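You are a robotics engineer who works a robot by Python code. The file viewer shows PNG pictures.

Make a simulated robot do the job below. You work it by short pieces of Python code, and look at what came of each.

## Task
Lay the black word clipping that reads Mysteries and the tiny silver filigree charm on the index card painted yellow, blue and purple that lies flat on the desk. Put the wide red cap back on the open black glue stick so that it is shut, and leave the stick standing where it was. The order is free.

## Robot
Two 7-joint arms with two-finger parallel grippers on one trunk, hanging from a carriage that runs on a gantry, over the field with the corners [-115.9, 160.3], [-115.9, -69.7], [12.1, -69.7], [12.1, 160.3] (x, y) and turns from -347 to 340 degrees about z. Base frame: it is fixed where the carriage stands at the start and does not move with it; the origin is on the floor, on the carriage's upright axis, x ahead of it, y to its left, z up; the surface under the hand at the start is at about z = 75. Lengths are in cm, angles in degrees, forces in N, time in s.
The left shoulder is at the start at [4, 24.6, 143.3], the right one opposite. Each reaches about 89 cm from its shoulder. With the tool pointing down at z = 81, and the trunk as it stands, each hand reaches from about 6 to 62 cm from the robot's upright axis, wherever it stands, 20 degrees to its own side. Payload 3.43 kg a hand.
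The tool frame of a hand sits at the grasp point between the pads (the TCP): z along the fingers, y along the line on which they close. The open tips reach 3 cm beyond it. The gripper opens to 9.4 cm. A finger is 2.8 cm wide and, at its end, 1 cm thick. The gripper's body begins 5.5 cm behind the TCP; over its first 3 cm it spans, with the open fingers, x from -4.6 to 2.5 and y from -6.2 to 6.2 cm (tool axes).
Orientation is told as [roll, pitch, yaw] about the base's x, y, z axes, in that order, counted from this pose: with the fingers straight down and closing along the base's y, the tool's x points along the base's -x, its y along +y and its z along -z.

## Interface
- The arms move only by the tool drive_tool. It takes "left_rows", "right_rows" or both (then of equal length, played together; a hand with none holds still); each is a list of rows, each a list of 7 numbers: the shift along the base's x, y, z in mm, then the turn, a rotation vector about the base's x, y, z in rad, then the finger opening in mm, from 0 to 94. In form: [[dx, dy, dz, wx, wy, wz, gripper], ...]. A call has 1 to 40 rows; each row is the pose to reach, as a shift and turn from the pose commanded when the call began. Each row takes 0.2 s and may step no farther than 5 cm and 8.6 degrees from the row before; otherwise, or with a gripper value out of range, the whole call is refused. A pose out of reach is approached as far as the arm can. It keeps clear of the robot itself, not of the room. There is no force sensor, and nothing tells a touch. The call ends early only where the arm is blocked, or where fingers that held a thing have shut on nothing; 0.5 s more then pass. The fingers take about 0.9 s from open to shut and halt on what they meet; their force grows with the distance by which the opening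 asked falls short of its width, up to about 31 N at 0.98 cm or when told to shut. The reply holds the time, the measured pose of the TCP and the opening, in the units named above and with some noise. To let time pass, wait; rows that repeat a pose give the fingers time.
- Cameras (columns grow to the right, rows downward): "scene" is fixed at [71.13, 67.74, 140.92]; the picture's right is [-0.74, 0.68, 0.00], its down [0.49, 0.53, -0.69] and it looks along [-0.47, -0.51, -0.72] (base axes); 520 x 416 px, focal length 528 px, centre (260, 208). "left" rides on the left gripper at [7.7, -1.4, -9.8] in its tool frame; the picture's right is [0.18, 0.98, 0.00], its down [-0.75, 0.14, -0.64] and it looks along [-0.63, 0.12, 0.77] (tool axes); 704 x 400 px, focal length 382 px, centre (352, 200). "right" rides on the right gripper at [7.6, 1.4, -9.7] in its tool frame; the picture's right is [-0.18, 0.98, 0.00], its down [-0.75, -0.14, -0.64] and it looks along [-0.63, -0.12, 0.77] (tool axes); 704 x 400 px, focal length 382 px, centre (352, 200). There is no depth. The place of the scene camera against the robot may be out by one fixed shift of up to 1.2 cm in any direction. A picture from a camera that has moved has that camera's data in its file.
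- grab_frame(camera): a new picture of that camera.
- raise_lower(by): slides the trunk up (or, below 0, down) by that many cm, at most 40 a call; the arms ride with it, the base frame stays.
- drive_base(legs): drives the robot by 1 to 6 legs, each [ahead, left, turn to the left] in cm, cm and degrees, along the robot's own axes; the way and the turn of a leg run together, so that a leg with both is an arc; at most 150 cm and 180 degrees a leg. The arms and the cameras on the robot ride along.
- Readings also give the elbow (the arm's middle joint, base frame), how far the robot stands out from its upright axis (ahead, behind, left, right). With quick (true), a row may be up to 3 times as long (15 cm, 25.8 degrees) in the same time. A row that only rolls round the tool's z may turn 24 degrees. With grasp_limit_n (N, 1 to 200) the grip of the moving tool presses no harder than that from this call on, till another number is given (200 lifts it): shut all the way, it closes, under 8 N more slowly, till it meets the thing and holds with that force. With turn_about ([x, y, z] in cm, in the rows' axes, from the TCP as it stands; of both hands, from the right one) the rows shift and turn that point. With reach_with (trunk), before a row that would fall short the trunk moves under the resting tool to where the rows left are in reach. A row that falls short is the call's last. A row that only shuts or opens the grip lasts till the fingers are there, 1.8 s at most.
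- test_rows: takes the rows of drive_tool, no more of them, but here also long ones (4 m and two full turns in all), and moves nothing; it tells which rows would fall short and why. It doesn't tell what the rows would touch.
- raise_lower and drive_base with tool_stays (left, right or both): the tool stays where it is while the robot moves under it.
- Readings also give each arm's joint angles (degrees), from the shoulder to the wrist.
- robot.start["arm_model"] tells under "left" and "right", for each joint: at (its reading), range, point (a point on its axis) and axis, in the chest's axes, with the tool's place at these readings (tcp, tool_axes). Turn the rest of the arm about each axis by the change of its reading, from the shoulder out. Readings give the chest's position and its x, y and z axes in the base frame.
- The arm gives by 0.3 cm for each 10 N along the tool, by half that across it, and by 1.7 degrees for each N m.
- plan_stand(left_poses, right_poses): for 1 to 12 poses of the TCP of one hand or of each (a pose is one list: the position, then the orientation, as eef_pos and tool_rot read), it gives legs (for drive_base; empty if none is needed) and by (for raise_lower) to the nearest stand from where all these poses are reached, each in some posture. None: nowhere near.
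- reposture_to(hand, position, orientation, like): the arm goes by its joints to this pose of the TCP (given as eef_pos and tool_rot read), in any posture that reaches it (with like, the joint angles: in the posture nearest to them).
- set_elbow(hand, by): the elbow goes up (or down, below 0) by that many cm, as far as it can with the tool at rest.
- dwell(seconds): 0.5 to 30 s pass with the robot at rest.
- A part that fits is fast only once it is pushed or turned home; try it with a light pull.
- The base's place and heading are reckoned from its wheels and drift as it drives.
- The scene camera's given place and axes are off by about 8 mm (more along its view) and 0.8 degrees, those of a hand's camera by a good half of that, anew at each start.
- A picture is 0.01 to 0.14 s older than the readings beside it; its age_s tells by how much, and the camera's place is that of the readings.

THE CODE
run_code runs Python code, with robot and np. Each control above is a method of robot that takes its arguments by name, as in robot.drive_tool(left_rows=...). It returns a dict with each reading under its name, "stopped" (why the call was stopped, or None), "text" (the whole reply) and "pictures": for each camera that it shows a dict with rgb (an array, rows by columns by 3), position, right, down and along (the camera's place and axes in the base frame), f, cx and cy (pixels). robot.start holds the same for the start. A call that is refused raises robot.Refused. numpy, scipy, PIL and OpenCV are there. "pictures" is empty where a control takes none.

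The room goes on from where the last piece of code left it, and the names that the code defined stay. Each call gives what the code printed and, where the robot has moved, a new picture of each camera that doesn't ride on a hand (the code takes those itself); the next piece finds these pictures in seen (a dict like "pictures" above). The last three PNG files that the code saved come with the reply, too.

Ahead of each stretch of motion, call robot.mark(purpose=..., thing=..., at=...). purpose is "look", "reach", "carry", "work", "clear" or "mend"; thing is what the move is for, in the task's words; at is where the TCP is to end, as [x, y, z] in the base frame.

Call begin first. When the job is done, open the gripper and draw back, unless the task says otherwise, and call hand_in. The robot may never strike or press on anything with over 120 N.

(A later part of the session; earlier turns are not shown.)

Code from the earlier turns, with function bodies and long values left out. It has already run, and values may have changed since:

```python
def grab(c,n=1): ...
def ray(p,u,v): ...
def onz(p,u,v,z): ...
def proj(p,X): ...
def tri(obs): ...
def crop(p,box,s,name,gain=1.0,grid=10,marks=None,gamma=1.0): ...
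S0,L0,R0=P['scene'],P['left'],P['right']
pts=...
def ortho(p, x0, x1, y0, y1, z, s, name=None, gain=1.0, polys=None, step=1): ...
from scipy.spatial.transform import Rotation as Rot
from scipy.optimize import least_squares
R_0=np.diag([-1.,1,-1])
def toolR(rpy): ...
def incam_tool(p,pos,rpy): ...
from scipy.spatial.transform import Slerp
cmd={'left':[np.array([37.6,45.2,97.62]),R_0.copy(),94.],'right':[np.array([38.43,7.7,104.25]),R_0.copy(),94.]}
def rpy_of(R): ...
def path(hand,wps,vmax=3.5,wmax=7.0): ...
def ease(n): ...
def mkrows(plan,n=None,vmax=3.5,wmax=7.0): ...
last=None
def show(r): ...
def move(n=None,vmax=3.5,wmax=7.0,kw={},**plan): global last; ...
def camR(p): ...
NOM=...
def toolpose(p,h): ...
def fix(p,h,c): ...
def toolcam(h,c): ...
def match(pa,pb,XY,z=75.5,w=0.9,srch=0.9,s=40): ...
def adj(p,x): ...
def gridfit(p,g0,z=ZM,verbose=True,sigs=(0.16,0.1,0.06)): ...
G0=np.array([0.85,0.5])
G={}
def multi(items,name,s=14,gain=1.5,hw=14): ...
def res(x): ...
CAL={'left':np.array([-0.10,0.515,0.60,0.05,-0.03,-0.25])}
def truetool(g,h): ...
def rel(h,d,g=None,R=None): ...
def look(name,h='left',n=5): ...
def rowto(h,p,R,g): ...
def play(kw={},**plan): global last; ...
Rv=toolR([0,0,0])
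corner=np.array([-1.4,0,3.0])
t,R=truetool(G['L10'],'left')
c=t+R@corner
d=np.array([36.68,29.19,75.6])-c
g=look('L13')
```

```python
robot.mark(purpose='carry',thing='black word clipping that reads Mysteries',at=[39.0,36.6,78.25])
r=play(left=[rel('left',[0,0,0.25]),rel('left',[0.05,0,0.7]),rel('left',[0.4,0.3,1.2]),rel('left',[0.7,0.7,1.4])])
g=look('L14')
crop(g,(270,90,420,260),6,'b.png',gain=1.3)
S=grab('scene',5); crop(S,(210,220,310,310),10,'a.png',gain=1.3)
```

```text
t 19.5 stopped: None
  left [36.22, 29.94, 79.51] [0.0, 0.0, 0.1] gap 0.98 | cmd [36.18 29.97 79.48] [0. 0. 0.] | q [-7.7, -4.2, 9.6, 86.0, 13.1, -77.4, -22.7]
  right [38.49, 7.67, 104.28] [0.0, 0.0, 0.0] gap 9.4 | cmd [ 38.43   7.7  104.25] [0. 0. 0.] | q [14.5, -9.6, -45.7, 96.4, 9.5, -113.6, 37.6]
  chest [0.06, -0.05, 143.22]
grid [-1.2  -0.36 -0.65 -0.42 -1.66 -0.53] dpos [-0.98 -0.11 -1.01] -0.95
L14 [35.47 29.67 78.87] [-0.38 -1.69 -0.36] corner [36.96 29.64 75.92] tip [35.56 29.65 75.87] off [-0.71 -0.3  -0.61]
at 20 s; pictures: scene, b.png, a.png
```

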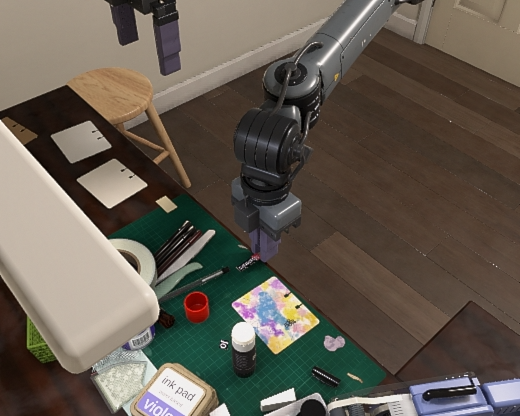

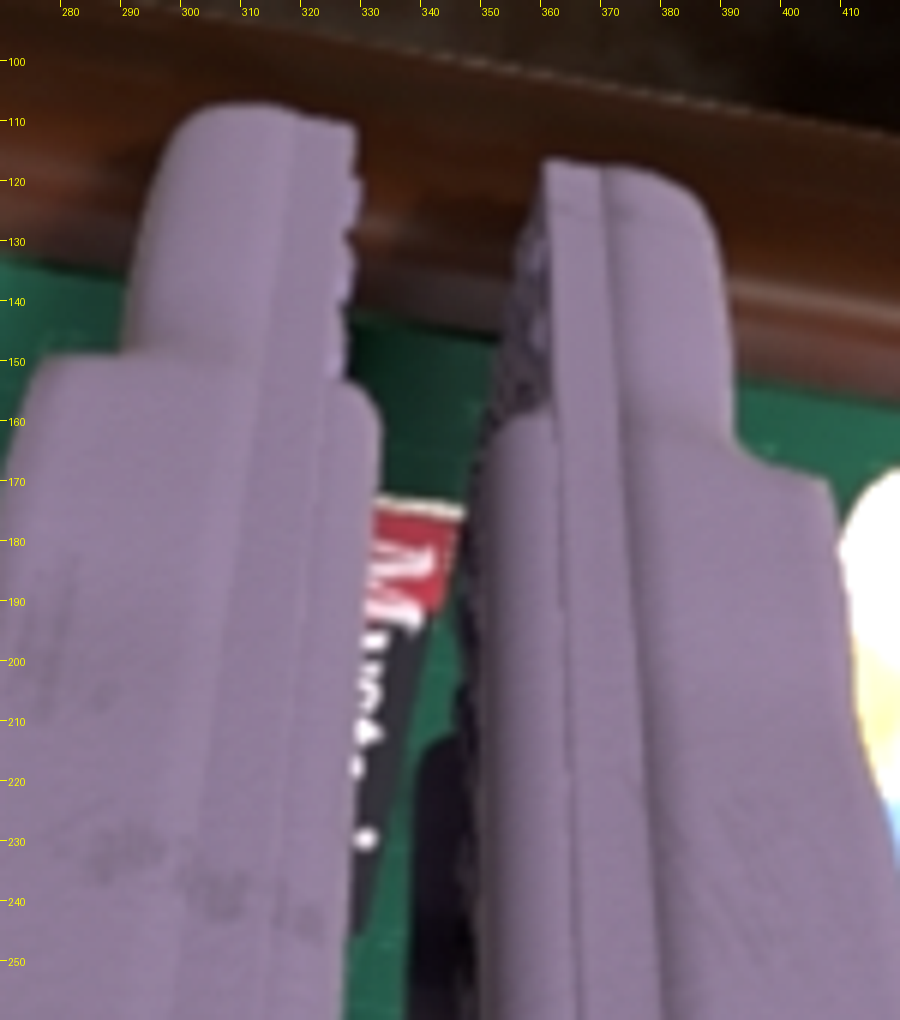

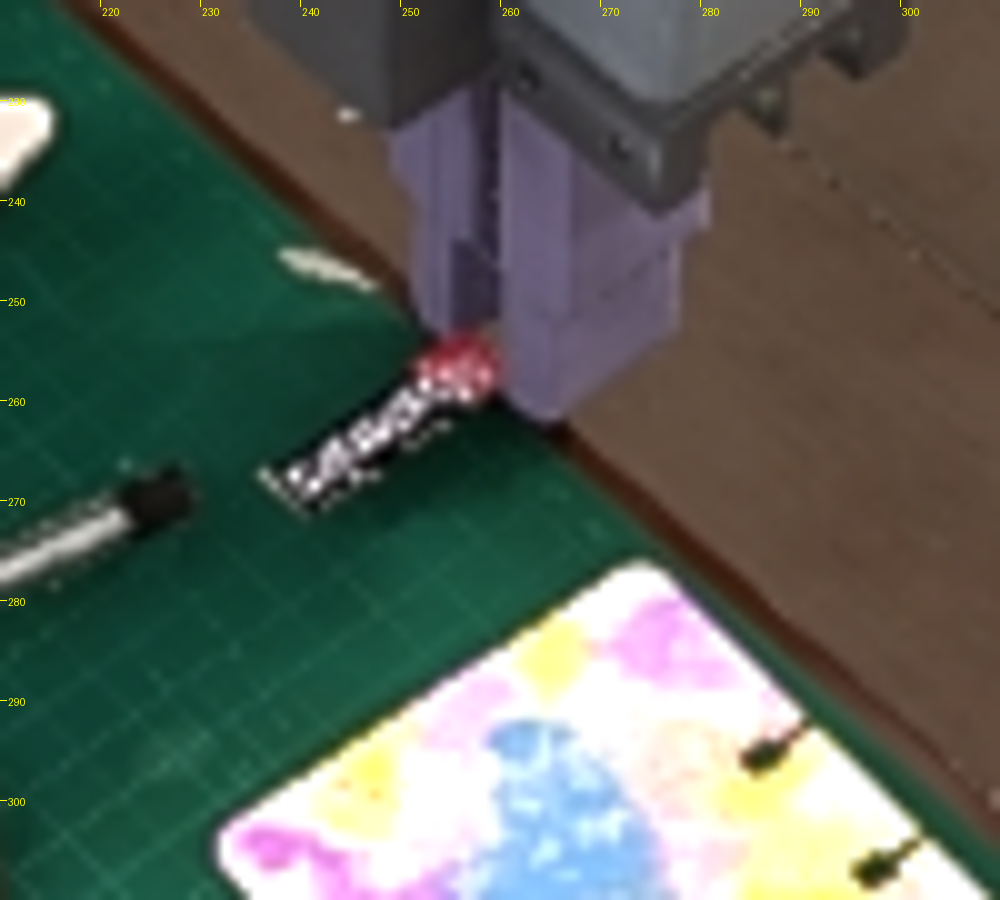

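```python
pl=np.array([38.75,36.5,78.30])
r=move(left=[(np.array([38.2,35.3,79.6]),Rv,0),(pl+[0,0,0.6],Rv,0),(pl,Rv,0)],vmax=1.6)
g=look('L15')
crop(g,(200,60,480,300),4,'b.png',gain=1.1,grid=20)
S=grab('scene',5); crop(S,(220,260,330,360),9,'a.png',gain=1.0)
```

```text
t 21.4 stopped: None
  left [38.69, 36.5, 78.21] [0.0, 0.1, 0.1] gap 0.97 | cmd [38.75 36.5  78.3 ] [0. 0. 0.] | q [-0.2, -2.0, 19.5, 76.4, 7.3, -75.5, -26.5]
  right [38.48, 7.65, 104.27] [0.0, 0.0, 0.0] gap 9.4 | cmd [ 38.43   7.7  104.25] [0. 0. 0.] | q [14.5, -9.6, -45.7, 96.4, 9.5, -113.6, 37.6]
  chest [0.05, -0.06, 143.23]
grid [-0.17  0.04 -0.19  0.01  0.03 -0.03] dpos [-0.01  0.04 -0.19] -1.53
L15 [38.64 36.41 78.3 ] [-0.01  0.09  0.1 ] corner [40.04 36.41 75.3 ] tip [38.64 36.4  75.3 ] off [-0.11 -0.09  0.  ]
at 21 s; pictures: scene, b.png, a.png
```

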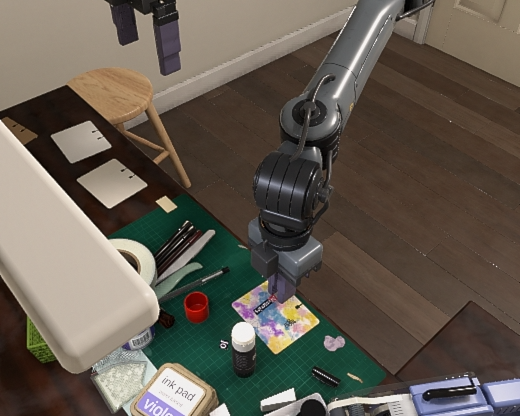

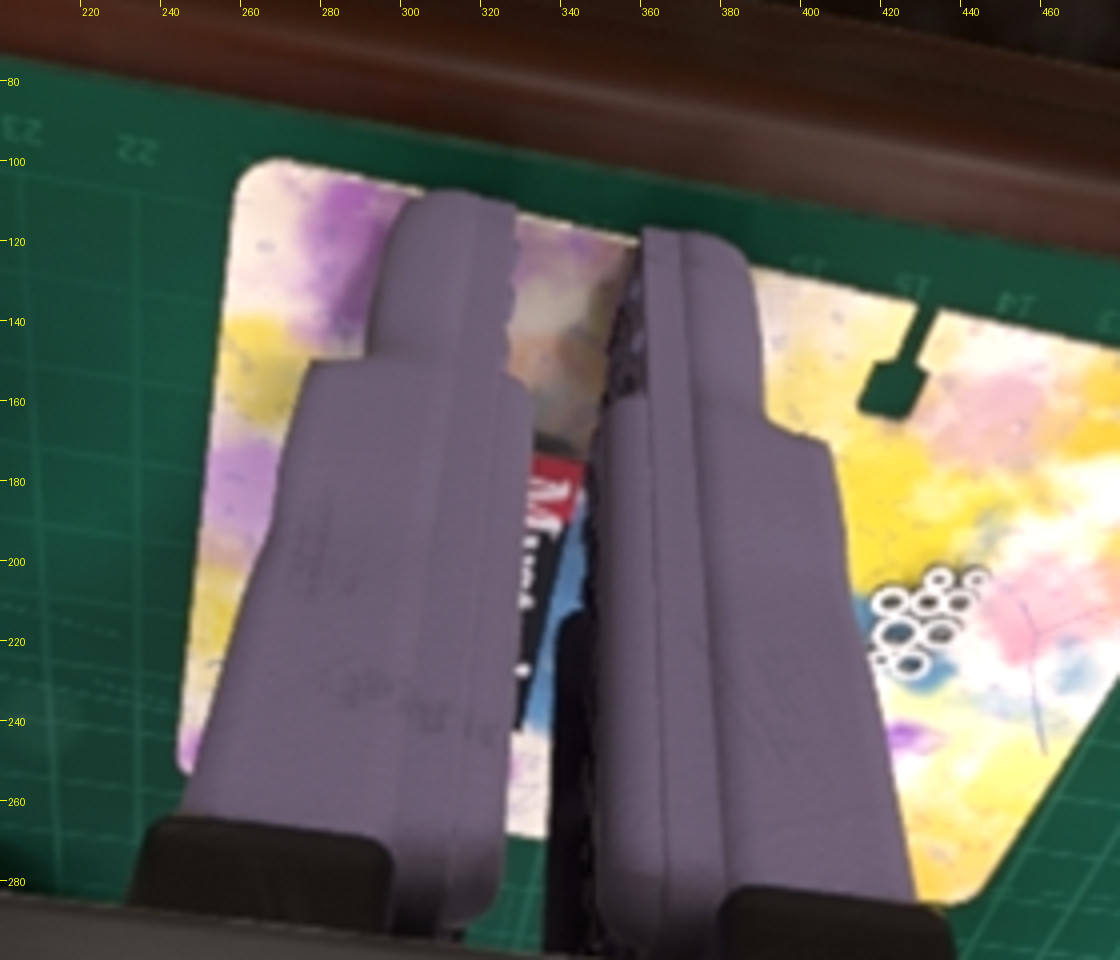

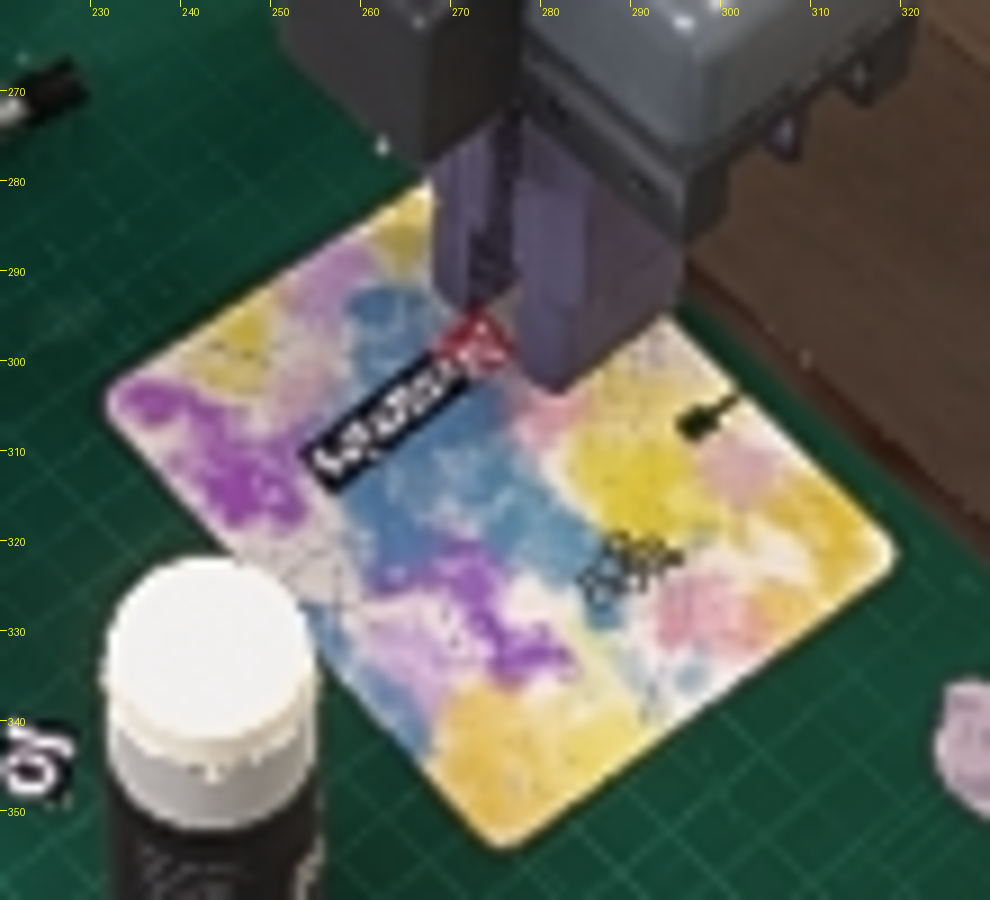

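```python
robot.mark(purpose='clear',thing='black word clipping that reads Mysteries',at=[38,36.5,97])
r=play(left=[rel('left',[0,0,0],g=18)])
# right camera: finger fit + grid
obsR=[(1,-1,9.4,241.3,136.8,1),(-1,-1,9.4,263.8,188,.5),(1,1,9.4,480.6,95.5,1),(-1,1,9.4,479.3,158.5,.5)]
def resR(x,rot):
    q=toolcam('right',np.r_[x[:3],rot]); o=[]
    for sx,sy,g_,u,v,w in obsR: o+=list(w*(proj(q,[sx*1.382,sy*4.805,3.0])-[u,v]))
    return o
s=least_squares(lambda x:resR(x[:3],x[3:])+list(x[3:]*0.5),np.zeros(6)); print(s.x,s.fun)
Rf=fix(R0,'right',s.x)
ref={k:onz(G['L0'],*[o[1:] for o in pts[k] if o[0] is L0][0],75.22) for k in ['of','cardA','cardB','cardC','hole2','speck','gold_l','gold_r']}
for k in ['of','cardA','speck']: print(k,ref[k],onz(Rf,*[o[1:] for o in pts[k] if o[0] is R0][0],75.22))
# scene camera onto the mat frame
ks=['of','cardA','cardB','cardC','hole2','gold_l','gold_r']
ss=least_squares(lambda x:np.r_[np.concatenate([proj(adj(S0,x),ref[k])-pts[k][0][1:] for k in ks])/0.4,x/0.8],np.zeros(6)); print(ss.x,ss.fun)
SG=adj(S0,ss.x); SG2=gridfit(SG,G0,sigs=(0.1,))
print(tri([(SG,243.2,332),(G['L0'],272.2,206.5)]),tri([(SG2,243.2,332),(G['L0'],272.2,206.5)]))
```

```text
t 22.9 stopped: None
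  left [38.69, 36.5, 78.2] [0.0, 0.0, 0.1] gap 1.8 | cmd [38.75 36.5  78.3 ] [0. 0. 0.] | q [-0.2, -2.0, 19.5, 76.4, 7.3, -75.5, -26.5]
  right [38.48, 7.66, 104.28] [0.0, 0.0, 0.0] gap 9.4 | cmd [ 38.43   7.7  104.25] [0. 0. 0.] | q [14.5, -9.6, -45.7, 96.4, 9.5, -113.6, 37.6]
  chest [0.05, -0.06, 143.22]
[ 0.7  -0.   -1.06  0.69  0.66  0.38] [-0.06 -0.17 -0.05  0.41  0.05  0.43  0.05 -0.99  0.35  0.33  0.19]
of [50.36 37.45 75.22] [50.19 37.05 75.22]
cardA [45.51 32.89 75.22] [45.3  32.68 75.22]
speck [47.22 29.43 75.22] [46.98 29.12 75.22]
[-0.3  -0.63 -0.41  0.53  0.15  0.94] [ 0.51 -0.77 -1.19  1.28 -0.12  0.04  0.78 -0.01  0.72 -0.08 -1.03 -0.21
  0.34 -0.18 -0.38 -0.79 -0.51  0.66  0.19  1.17]
grid [-0.05 -0.01 -0.14 -0.25  0.19 -0.06] dpos [ 0.14  0.18 -0.35] -3.0
(array([50.34, 41.69, 84.25]), [0.015597644015013484, 0.015597644015019374]) (array([50.34, 41.71, 84.24]), [0.0019282627849985644, 0.0019282627850045657])
at 23 s; pictures: scene
```

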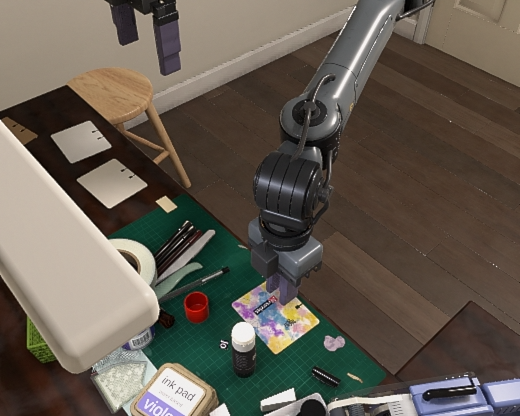

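```python
ks=['of','cardA','speck']
def f_(x):
    q=fix(R0,'right',x)
    return np.r_[resR(x[:3],x[3:]),np.concatenate([proj(q,ref[k])-[o[1:] for o in pts[k] if o[0] is R0][0] for k in ks]),x[3:]*0.5]
s=least_squares(f_,np.zeros(6)); print(s.x,s.fun)
Rb=fix(R0,'right',s.x); Rb['rgb']=np.clip(R0['rgb']*1.6,0,255).astype(np.uint8)
G['R0']=gridfit(Rb,G0,sigs=(0.12,0.08))
t,R=toolpose(R0,'right'); rot=np.degrees(Rot.from_matrix(R.T@camR(G['R0'])@NOM['right'][1].T).as_rotvec()); print(R.T@(G['R0']['position']-t)-NOM['right'][0],rot)
s2=least_squares(lambda x:resR(x,rot),np.zeros(3)); print(s2.x,s2.fun)
CAL['right']=np.r_[s2.x,rot]
print('cap top',tri([(SG2,196,301.6),(G['R0'],610.3,82.8)]))
def circ(c,r,n=28,R=np.eye(3)):
    a=np.linspace(0,2*np.pi,n,endpoint=False); return np.array(c)+(R@np.stack([r*np.cos(a),r*np.sin(a),0*a])).T
capc=tri([(SG2,196,301.6),(G['R0'],610.3,82.8)])[0]
capm=np.vstack([circ(capc,1.68),circ([*capc[:2],75.2],1.68)])
st=np.array([50.34,41.7])
stm=np.vstack([circ([*st,84.24],1.33),circ([*st,75.2],1.55),circ([*st,81.6],1.55)])
crop(G['R0'],(560,40,650,115),11,'a.png',marks=proj(G['R0'],capm))
crop(SG2,(175,280,275,385),10,'b.png',marks=np.vstack([proj(SG2,capm),proj(SG2,stm)]),gain=1.2)
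crop(G['L0'],(235,120,320,230),10,'c.png',marks=proj(G['L0'],stm),gamma=0.7)
```

```text
[ 0.82 -0.12 -1.    0.4   0.16  0.13] [-0.12 -0.31 -0.13  0.25  0.21  0.66 -0.1  -1.07  0.46 -0.55 -0.78  0.37
  0.35  0.16  0.2   0.08  0.06]
grid [ 0.02 -0.01  0.04  0.15 -0.02 -0.21] dpos [-0.08 -0.06 -0.02] -3.1
[ 0.9  -0.17 -0.99] [0.25 0.14 0.34]
[ 0.83 -0.12 -1.01] [-0.04  0.26  0.01  0.48  0.05  0.16 -0.05 -1.33]
cap top (array([49.92, 31.02, 78.21]), [0.014013901040077659, 0.014013901040072236])
at 23 s; pictures: a.png, b.png, c.png
```

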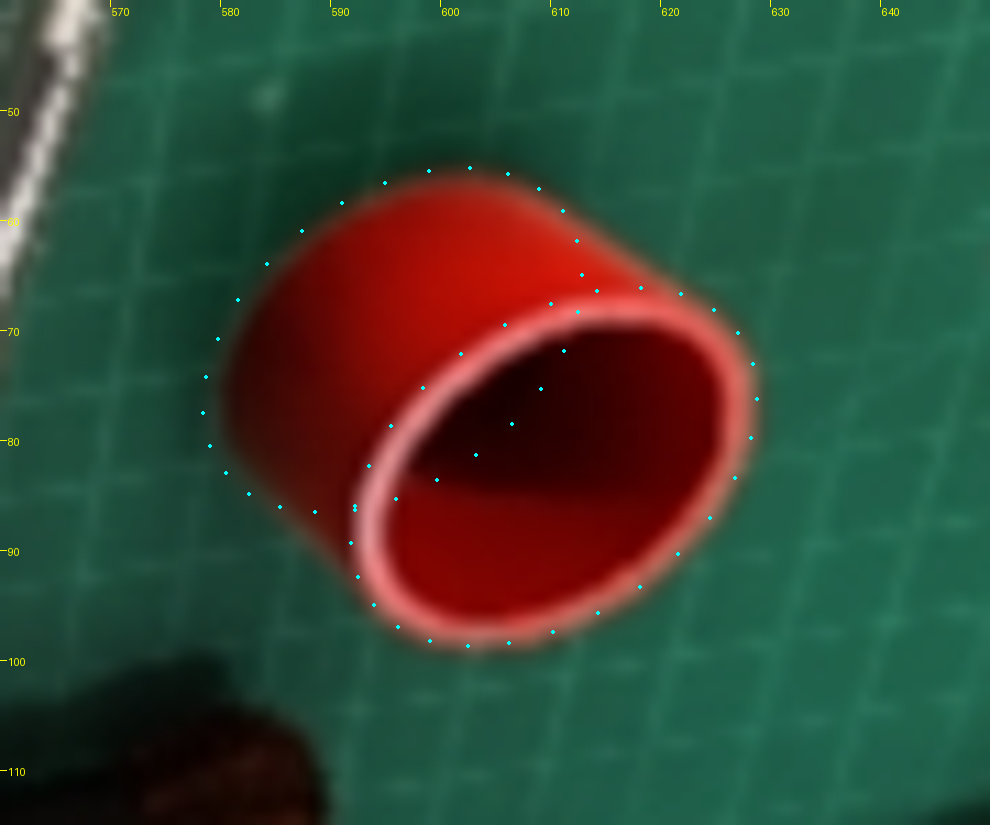

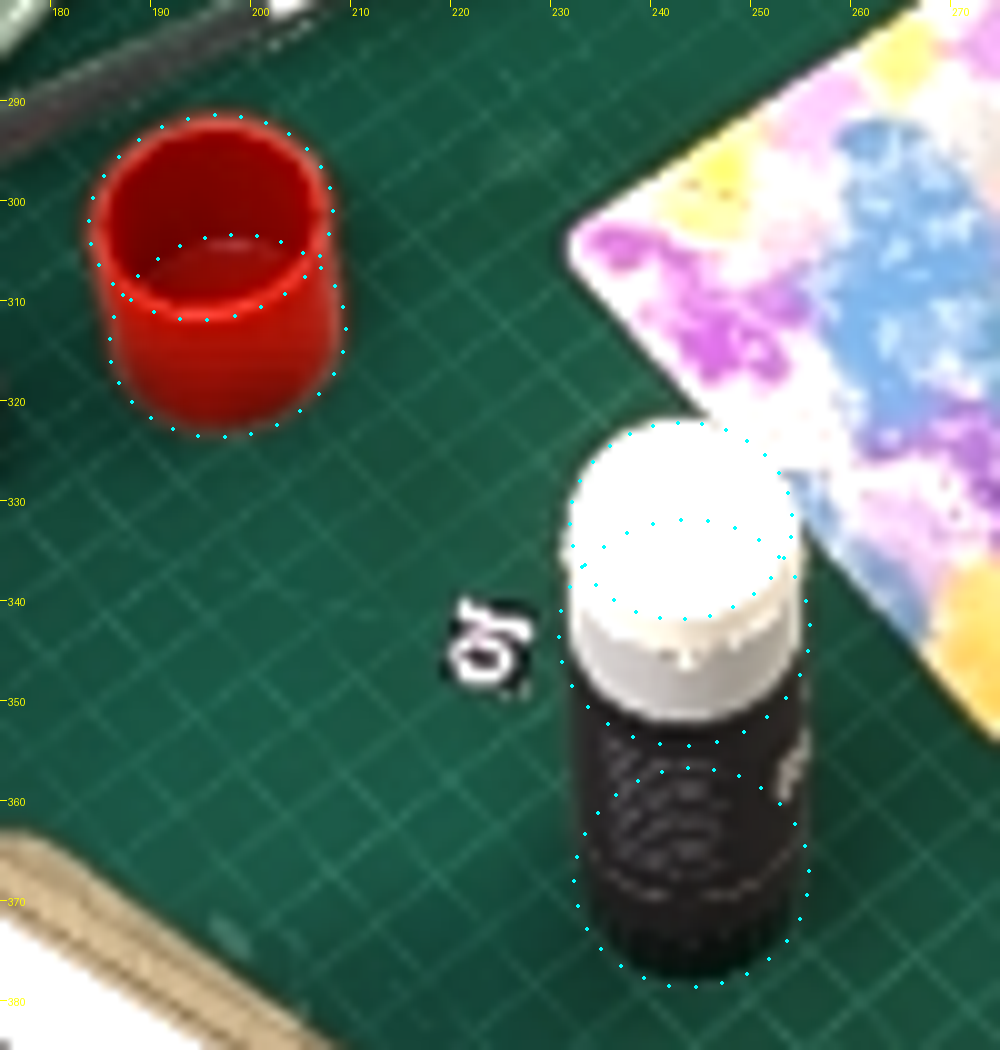

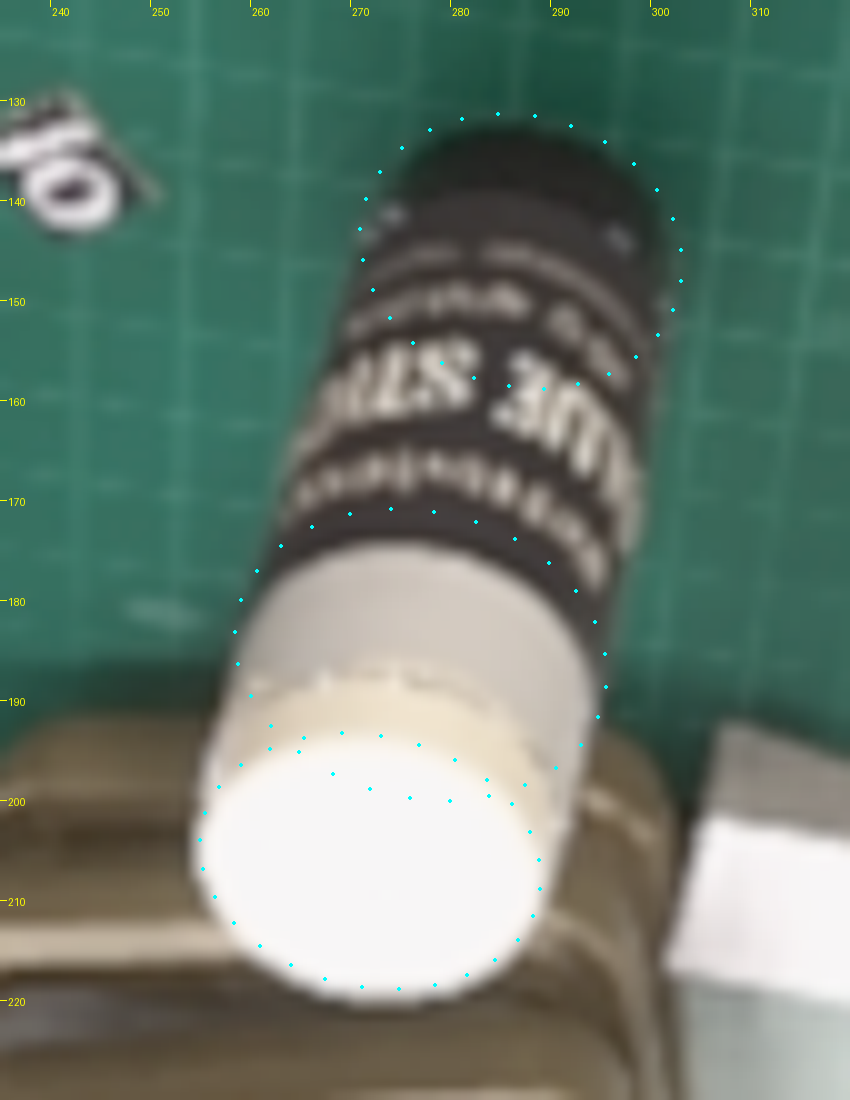

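```python
AM=robot.start['arm_model']
def fk(h,q):
    m=AM[h];R=np.eye(3);t=np.zeros(3);P_=[]
    for i in range(7):
        a=np.array(m['axis'][i]);a=a/np.linalg.norm(a);p=np.array(m['point'][i]);P_.append(R@p+t)
        Ri=Rot.from_rotvec(a*np.radians(q[i]-m['at'][i])).as_matrix()
        t=t+R@(p-Ri@p);R=R@Ri
    return R@np.array(m['tcp'])+t,R@np.array(m['tool_axes']).T,P_
def ik(h,p,R,chest,q0=None):
    rg=np.array(AM[h]['range']);q0=np.array(AM[h]['at']) if q0 is None else np.array(q0)
    def f(q):
        t,Rq,_=fk(h,q); return np.r_[t+chest-p,30*Rot.from_matrix(Rq@R.T).as_rotvec(),0.1*((q-rg.mean(1))/(np.ptp(rg,axis=1)/2))**3]
    s=least_squares(f,q0,bounds=(rg[:,0],rg[:,1])); return s.x,np.linalg.norm(s.fun[:6]),fk(h,s.x)[2][3]+chest
def RV(ax,deg): return Rot.from_rotvec(np.array(ax,float)*np.radians(deg)).as_matrix()
chest=np.array([10,27,143.3])
print('pick',ik('right',np.array([49.9,31,79.9]),R_0,chest))
print('place',ik('left',np.array([50.3,41.7,86]),R_0,chest))
for H in [(44,30,100),(46,30,97),(44,32,104)]:
    H=np.array(H,float)
    RL=RV([0,1,0],45)@RV([1,0,0],-90)@R_0; RR=RV([0,1,0],-45)@RV([1,0,0],90)@R_0
    print(H,RL[:,0],RR[:,0]); print('  L',ik('left',H+[0,2.5,0],RL,chest)); print('  R',ik('right',H-[0,3.2,0],RR,chest))
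H=np.array([45,30,99.])-[10,27,0]
print(robot.test_rows(left_rows=[rowto('left',H+[0,8,0],RL,50),rowto('left',H+[0,2.5,0],RL,50)],right_rows=[rowto('right',H-[0,3.2,0],RR,33)]*2)['text'])
print(robot.plan_stand(left_poses=[[50.3,41.7,86,0,0,0]],right_poses=[[49.9,31,79.9,0,0,0]])['text'])
```

```text
pick (array([ 23.99,  -3.75, -49.04,  53.  , -41.79, -66.31,  86.54]), np.float64(0.0002178144381771715), array([ 29.55,   6.95, 113.39]))
place (array([ -0.11,   1.43,  -9.75,  88.4 , -35.6 , -87.6 ,  45.32]), np.float64(0.00031710543138844724), array([ 17.02,  51.94, 109.41]))
[ 44.  30. 100.] [-0.71  0.    0.71] [-0.71  0.   -0.71]
  L (array([ -15.55,  -23.  ,  -15.57,  120.2 ,   84.  , -115.  ,  -22.02]), np.float64(21.08108080148546), array([  8.63,  37.61, 112.76]))
  R (array([ 16.7 ,  37.47, -58.91,  90.88, -30.74,  36.7 ,  62.27]), np.float64(6.104065737513435e-06), array([ 23.74, -16.11, 116.45]))
[46. 30. 97.] [-0.71  0.    0.71] [-0.71  0.   -0.71]
  L (array([  40.66,   -4.36,   65.67,    2.  ,   84.  , -115.  ,  -88.07]), np.float64(6.237429529353523), array([ 37.13,  51.88, 118.34]))
  R (array([ 20.29,  33.61, -61.77,  81.04, -31.67,  41.37,  59.66]), np.float64(1.1781472112012932e-05), array([ 25.7 , -14.08, 115.92]))
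[ 44.  32. 104.] [-0.71  0.    0.71] [-0.71  0.   -0.71]
  L (array([ -17.46,  -23.  ,  -18.2 ,  127.71,   84.  , -115.  ,  -16.8 ]), np.float64(20.806330954345484), array([  7.59,  37.48, 113.02]))
  R (array([ 16.33,  37.77, -56.62,  98.25, -30.4 ,  30.74,  66.61]), np.float64(6.772863470522058e-06), array([ 23.63, -16.31, 116.55]))
right hand would fall short: row 1, 2 (row 1: the arm would meet the robot's body; short by 8.1 cm and 79.0 degrees; another posture of the arm reaches the last pose; with reach_with the robot looks for a place from which the rows are in reach)
legs: [[11.82, 15.0, 0.0]]
by: -30.0
at 23 s; pictures: scene
```

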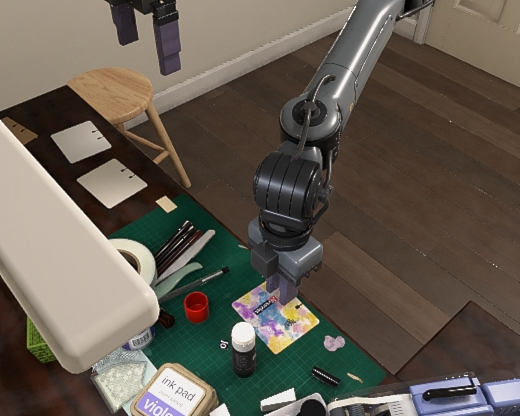

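```python
B=np.array([10,27,0.]); Hh=np.array([44,30,97.])
def between(Ra,Rb,s): return Slerp([0,1],Rot.from_matrix([Ra,Rb]))(s).as_matrix()
wl=[(np.array([38.6,36.5,82.0]),Rv,20),(np.array([36.5,31,90.]),between(Rv,RL,0.35),35),(np.array([34,20,97.]),RL,50)]
wr=[(np.array([39.9,4,95.]),R_0,50),(np.array([39.9,4,79.9]),R_0,50),(np.array([39.7,4,83.]),R_0,30),(np.array([37.5,2,90.]),between(R_0,RR,0.35),30),(Hh-B-[0,3.2,0],RR,30)]
print(robot.test_rows(left_rows=[rowto('left',*w) for w in wl]+[rowto('left',*wl[-1])]*4+[rowto('left',Hh-B+[0,2.5,0],RL,50)],right_rows=[rowto('right',*wr[0])]*2+[rowto('right',*w) for w in wr]+[rowto('right',*wr[-1])])['text'])
rows=mkrows({'left':wl,'right':wr[:1]},wmax=7.8); print(len(rows['left_rows']),robot.test_rows(**rows)['text'])
q=last['left_joint angles']
for w in wl+[(Hh-B+[0,2.5,0],RL,50)]:
    q,e,el=ik('left',w[0],w[1],np.array([0,0,143.3]),q); print(q,round(e,3),el)
```

```text
every row is in reach
17 left hand would fall short: row 7, 8, 9, 10, 11, 12, 13, 14, 15, 16, 17 (row 7: the arm would meet the robot's body; short by 2.0 cm and 8.0 degrees; another posture of the arm reaches the last pose; with reach_with the robot looks for a place from which the rows are in reach)
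[ -1.48   9.8   16.89  79.92 -49.   -76.95  31.37] 0.0 [  6.13  31.28 110.  ]
[   6.23   -9.91   31.3    89.3    25.8  -115.    -41.53] 0.001 [ 10.3   20.39 110.13]
[  38.29    8.77   67.54    2.     63.37 -115.    -71.49] 9.494 [ 25.41  32.64 118.09]
[  38.96   -4.62   65.7     2.     84.   -115.    -89.78] 7.248 [ 26.37  24.73 117.66]
at 23 s; pictures: scene
```

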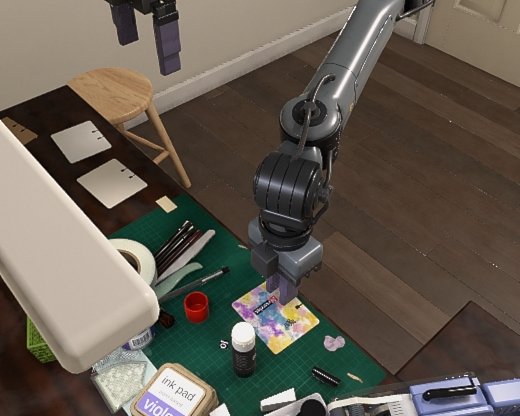

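```python
for phi in [45,20,0]:
  RLt=RV([0,1,0],phi)@RV([1,0,0],-90)@R_0
  for lean in [0,-15,-28]:
    wl=[(np.array([38.7,36.3,81.0]),Rv,20),(np.array([37,28,88.]),RV([0,1,0],lean)@between(Rv,RLt,0.4),35),(np.array([34,20,97.]),RLt,50)]
    rows=mkrows({'left':wl,'right':wr[:1]},wmax=7.8); print(phi,lean,len(rows['left_rows']),robot.test_rows(**rows)['text'][:150])
  print(ik('left',Hh-B+[0,2.5,0],RLt,np.array([0,0,143.3]),[16,37,-58,90,-30,36,0]))
print(AM['left']['axis'],AM['right']['axis'])
```

```text
45 0 17 left hand would fall short: row 8, 9, 10, 11, 12, 13, 14, 15, 16, 17 (row 8: the arm would meet the robot's body; short by 1.6 cm and 7.0 degrees; ano
45 -15 17 left hand would fall short: row 8, 9, 10, 11, 12, 13, 14, 15, 16, 17 (row 8: the arm would meet the robot's body; short by 0.6 cm and 2.0 degrees; ano
45 -28 19 every row is in reach
(array([  9.7 ,  34.24, -42.86,  81.55, -52.  ,  39.73, 136.64]), np.float64(0.00013928056664627502), array([ 11.18,  41.92, 114.89]))
20 0 16 left hand would fall short: row 8, 9, 10, 11, 12, 13, 14, 15, 16 (row 8: the arm would meet the robot's body; short by 0.7 cm and 3.0 degrees; another
20 -15 17 left hand would fall short: row 6, 7, 8, 9, 10, 11, 12, 13, 14, 15, 16, 17 (row 6: the arm would meet the robot's body; short by 2.4 cm and 7.0 degree
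20 -28 18 every row is in reach
(array([ 12.2 ,  37.01, -49.29,  82.97, -44.66,  42.18, 116.01]), np.float64(5.791832900847762e-05), array([ 12.01,  43.12, 115.89]))
0 0 16 left hand would fall short: row 8, 9, 10, 11, 12, 13, 14, 15, 16 (row 8: the arm would meet the robot's body; short by 0.6 cm and 2.0 degrees; another
0 -15 16 every row is in reach
0 -28 18 every row is in reach
(array([ 14.24,  38.79, -54.06,  83.87, -39.23,  43.65,  99.26]), np.float64(2.5830520589944357e-05), array([ 12.67,  43.87, 116.61]))
[[0.0, -1.0, 0.0], [1.0, 0.0, 0.009], [-0.009, -0.0281, 0.9996], [0.499, -0.8664, -0.0198], [-0.2336, -0.1565, 0.9597], [0.5566, -0.8308, 0.0], [0.0001, 0.0, 1.0]] [[0.0, -1.0, 0.0], [-0.9684, 0.0, -0.2493], [0.2458, 0.1669, -0.9548], [0.7222, -0.6886, 0.0656], [0.3161, 0.2442, -0.9168], [0.6103, -0.7922, -0.0006], [-0.0002, 0.0006, -1.0]]
at 23 s; pictures: scene
```

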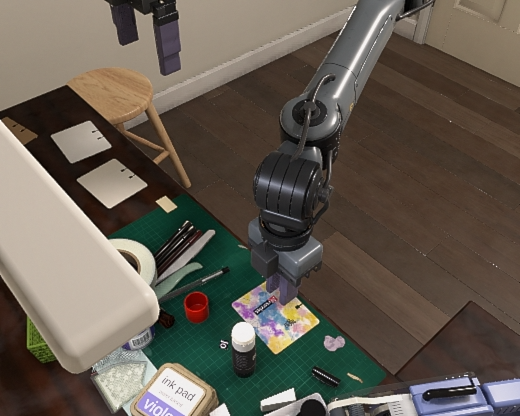

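```python
RL=RV([1,0,0],-90)@R_0; RR=RV([0,1,0],-90)@RV([1,0,0],90)@R_0
RLm=RV([0,1,0],-24)@between(Rv,RL,0.4)
wl=[(np.array([38.7,36.3,81.0]),Rv,20),(np.array([37,28,88.]),RLm,35),(np.array([34,20,97.]),RL,50)]
wr=[(np.array([39.6,4,95.]),R_0,50),(np.array([39.9,4,79.9]),R_0,50),(np.array([39.7,4,83.]),R_0,30),(np.array([37.5,2,90.]),between(R_0,RR,0.35),30),(Hh-B-[0,3.2,0],RR,30)]
Ls=wl+[wl[-1]]*4+[(Hh-B+[0,2.5,0],RL,50),(Hh-B+[0,6,0],RL,50),(np.array([38,12,93.]),RLm,30),(np.array([40.3,14.7,89]),Rv,30),(np.array([40.3,14.7,85.5]),Rv,30)]
Rs=[wr[0]]*2+wr+[wr[-1]]+[(Hh-B-[0,12,0],RR,50)]*4
t1=robot.test_rows(left_rows=[rowto('left',*w) for w in Ls],right_rows=[rowto('right',*w) for w in Rs])['text']; print(t1)
t2=robot.test_rows(**mkrows({'left':wl,'right':wr[:1]},wmax=7.8))['text']; print(t2)
if t1==t2=='every row is in reach':
    robot.mark(purpose='clear',thing='black word clipping that reads Mysteries',at=[34,20,97])
    r=move(left=wl,right=wr[:1],wmax=7.8,kw=dict(grasp_limit_n=200))
    print(r['stands out'],r['left_elbow'],r['right_elbow'])
    S=grab('scene',5); crop(S,(220,260,330,360),8,'a.png')
```

```text
every row is in reach
every row is in reach
t 29.1 stopped: None
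  left [34.0, 19.96, 96.87] [-90.2, -0.3, 0.1] gap 4.93 | cmd [34. 20. 97.] [-90.   0.   0.] | q [10.2, 38.5, -28.5, 65.4, -83.1, 46.3, 68.3]
  right [39.64, 3.87, 94.96] [0.0, 0.3, 0.0] gap 4.89 | cmd [39.6  4.  95. ] [0. 0. 0.] | q [9.4, -6.4, -40.7, 88.8, 8.6, -100.4, 32.6]
  chest [0.05, -0.07, 143.26]
[45.0, 9.4, 52.5, 31.0] [11.87, 44.34, 117.03] [11.85, -19.12, 110.64]
at 29 s; pictures: scene, a.png
```

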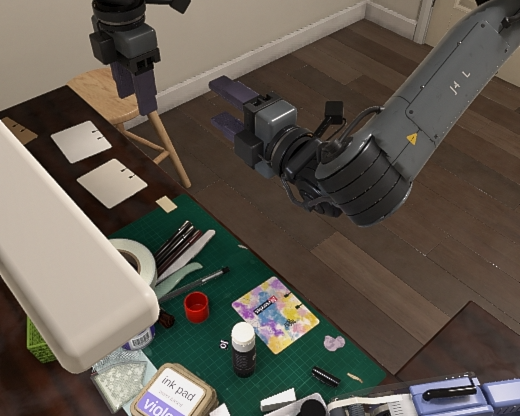

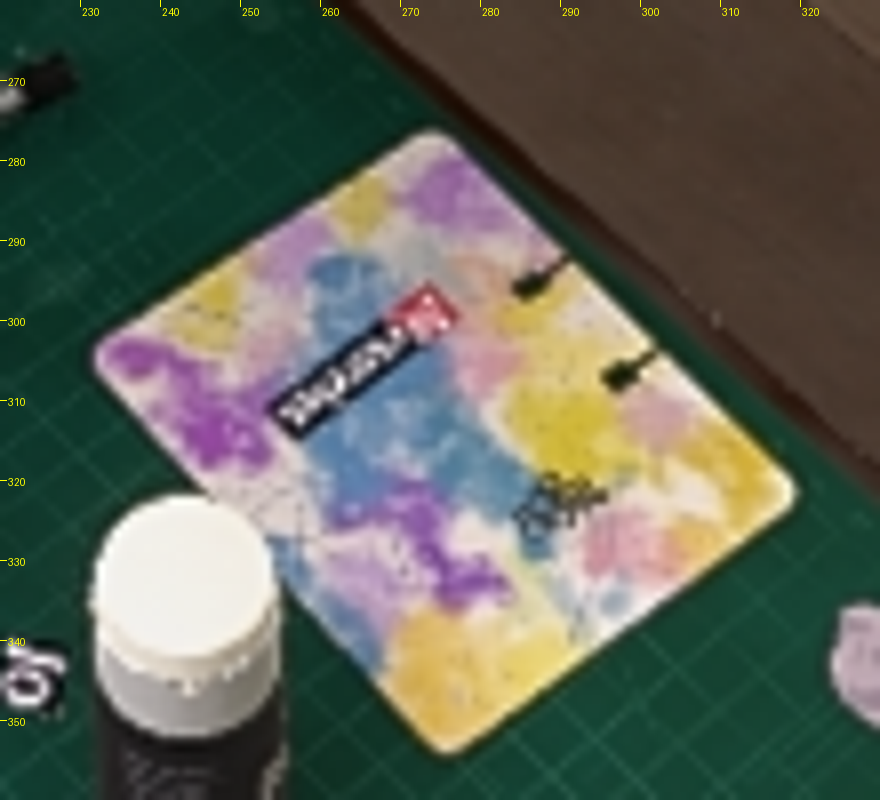

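```python
robot.mark(purpose='reach',thing='wide red cap',at=[49.9,31.0,79.9])
before=last
r=robot.drive_base(legs=[[10,27,0]]); print(r['text'])
b0,b1=np.array(before['robot x, y, heading']),np.array(r['robot x, y, heading'])
Rz=RV([0,0,1],b1[2]-b0[2])
for h in cmd:
    cmd[h][0]=Rz@(cmd[h][0]-np.r_[b0[:2],0])+np.r_[b1[:2],0]; cmd[h][1]=Rz@cmd[h][1]
last=r; show(r)
R1=grab('right',6); Rf=fix(R1,'right',CAL['right'])
crop(Rf,(0,0,704,400),2,'a.png',gain=1.6,grid=50,marks=np.vstack([proj(Rf,capm),proj(Rf,stm),proj(Rf,np.array(list(ref.values())))]))
```

```text
clock: 31.4
left_eef_pos: [44.31, 46.68, 96.93]
left_tool_rot: [-90.1, -0.3, -0.1]
left_finger_gap: 4.93
left_joint angles: [10.2, 38.4, -28.5, 65.5, -83.1, 46.2, 68.3]
left_elbow: [21.98, 71.19, 116.54]
right_eef_pos: [49.81, 30.53, 95.03]
right_tool_rot: [0.1, 0.2, -0.1]
right_finger_gap: 4.89
right_joint angles: [9.4, -6.3, -40.6, 88.9, 8.6, -100.4, 32.5]
right_elbow: [22.03, 7.81, 110.69]
trunk travel left (down, up): [-66.6, 11.5]
robot x, y, heading: [10.15, 27.09, -0.3]
stands out: [45.1, 9.4, 52.5, 30.9]
chest position: [10.38, 26.64, 143.3]
chest axes: [[1.0, -0.003, 0.0001], [0.003, 1.0, 0.0002], [-0.0001, -0.0002, 1.0]]
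t 31.4 stopped: None
  left [44.31, 46.68, 96.93] [-90.1, -0.3, -0.1] gap 4.93 | cmd [44.5 46.6 97. ] [-90.    0.   -0.3] | q [10.2, 38.4, -28.5, 65.5, -83.1, 46.2, 68.3]
  right [49.81, 30.53, 95.03] [0.1, 0.2, -0.1] gap 4.89 | cmd [50.02 30.57 95.  ] [ 0.   0.  -0.3] | q [9.4, -6.3, -40.6, 88.9, 8.6, -100.4, 32.5]
  chest [10.38, 26.64, 143.3]
at 31 s; pictures: scene, a.png
```

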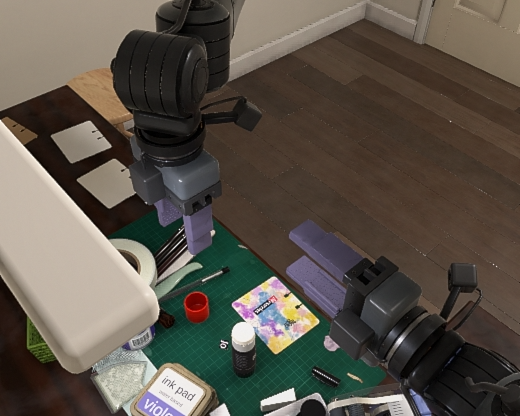

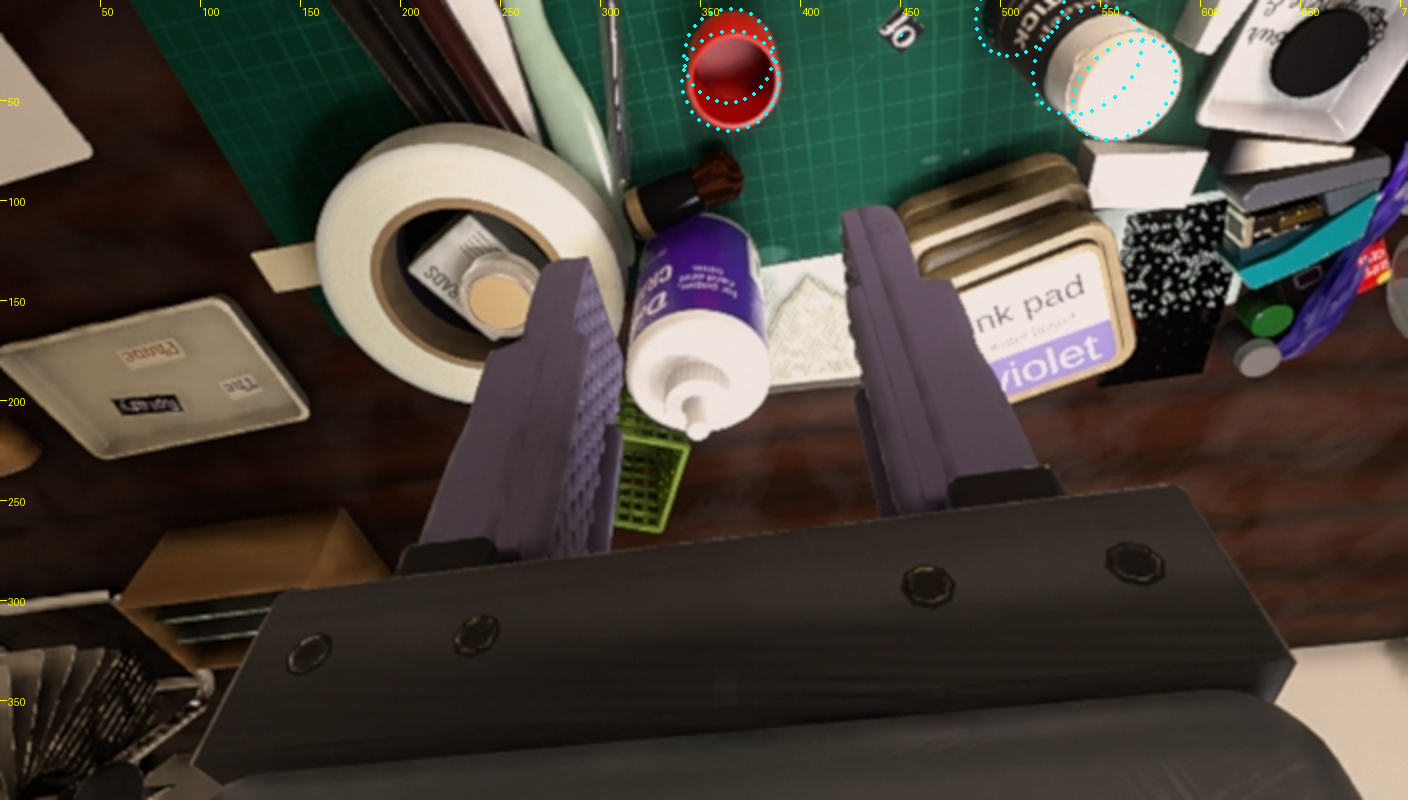

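```python
def look(name,h='left',n=5,pre=np.zeros(3)):
    p=grab(h,n); q=fix(p,h,CAL[h]); q['position']=q['position']+pre
    if h=='right': q['rgb']=np.clip(p['rgb']*1.6,0,255).astype(np.uint8)
    g=gridfit(q,G0); G[name]=g; G[name+'raw']=p
    t,R=truetool(g,h); print(name,t,rpy_of(R),'tip',t+R@[0,0,3],'off',t-cmd[h][0]); return g
print(onz(Rf,367.5,41,78.21),onz(Rf,355,107,75.2))
r=move(right=[(np.array([50.0,30.95,83.0]),cmd['right'][1],50)])
g=look('R2','right')
crop(g,(0,0,704,400),2,'a.png',grid=50,marks=np.vstack([proj(g,capm),proj(g,stm),proj(g,np.array(list(ref.values())))]))
crop(g,(270,70,450,220),6,'b.png',marks=proj(g,capm))
```

```text
[49.93 31.17 78.21] [56.08 29.13 75.2 ]
t 33.1 stopped: None
  left [44.31, 46.71, 96.91] [-90.1, -0.3, -0.1] gap 4.93 | cmd [44.5 46.6 97. ] [-90.    0.   -0.3] | q [10.2, 38.4, -28.5, 65.5, -83.1, 46.2, 68.3]
  right [49.8, 31.01, 83.07] [0.0, 0.2, -0.1] gap 4.89 | cmd [50.   30.95 83.  ] [ 0.   0.  -0.3] | q [9.6, -9.5, -38.2, 67.2, 7.6, -80.6, 31.5]
  chest [10.39, 26.68, 143.3]
grid [-0.14  0.03  0.01  0.   -0.25  0.04] dpos [-0.22  0.03 -0.03] -2.84
R2 [49.75 30.9  83.01] [-0.03  0.16 -0.12] tip [49.74 30.9  80.01] off [-0.25 -0.05  0.01]
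at 33 s; pictures: scene, a.png, b.png
```

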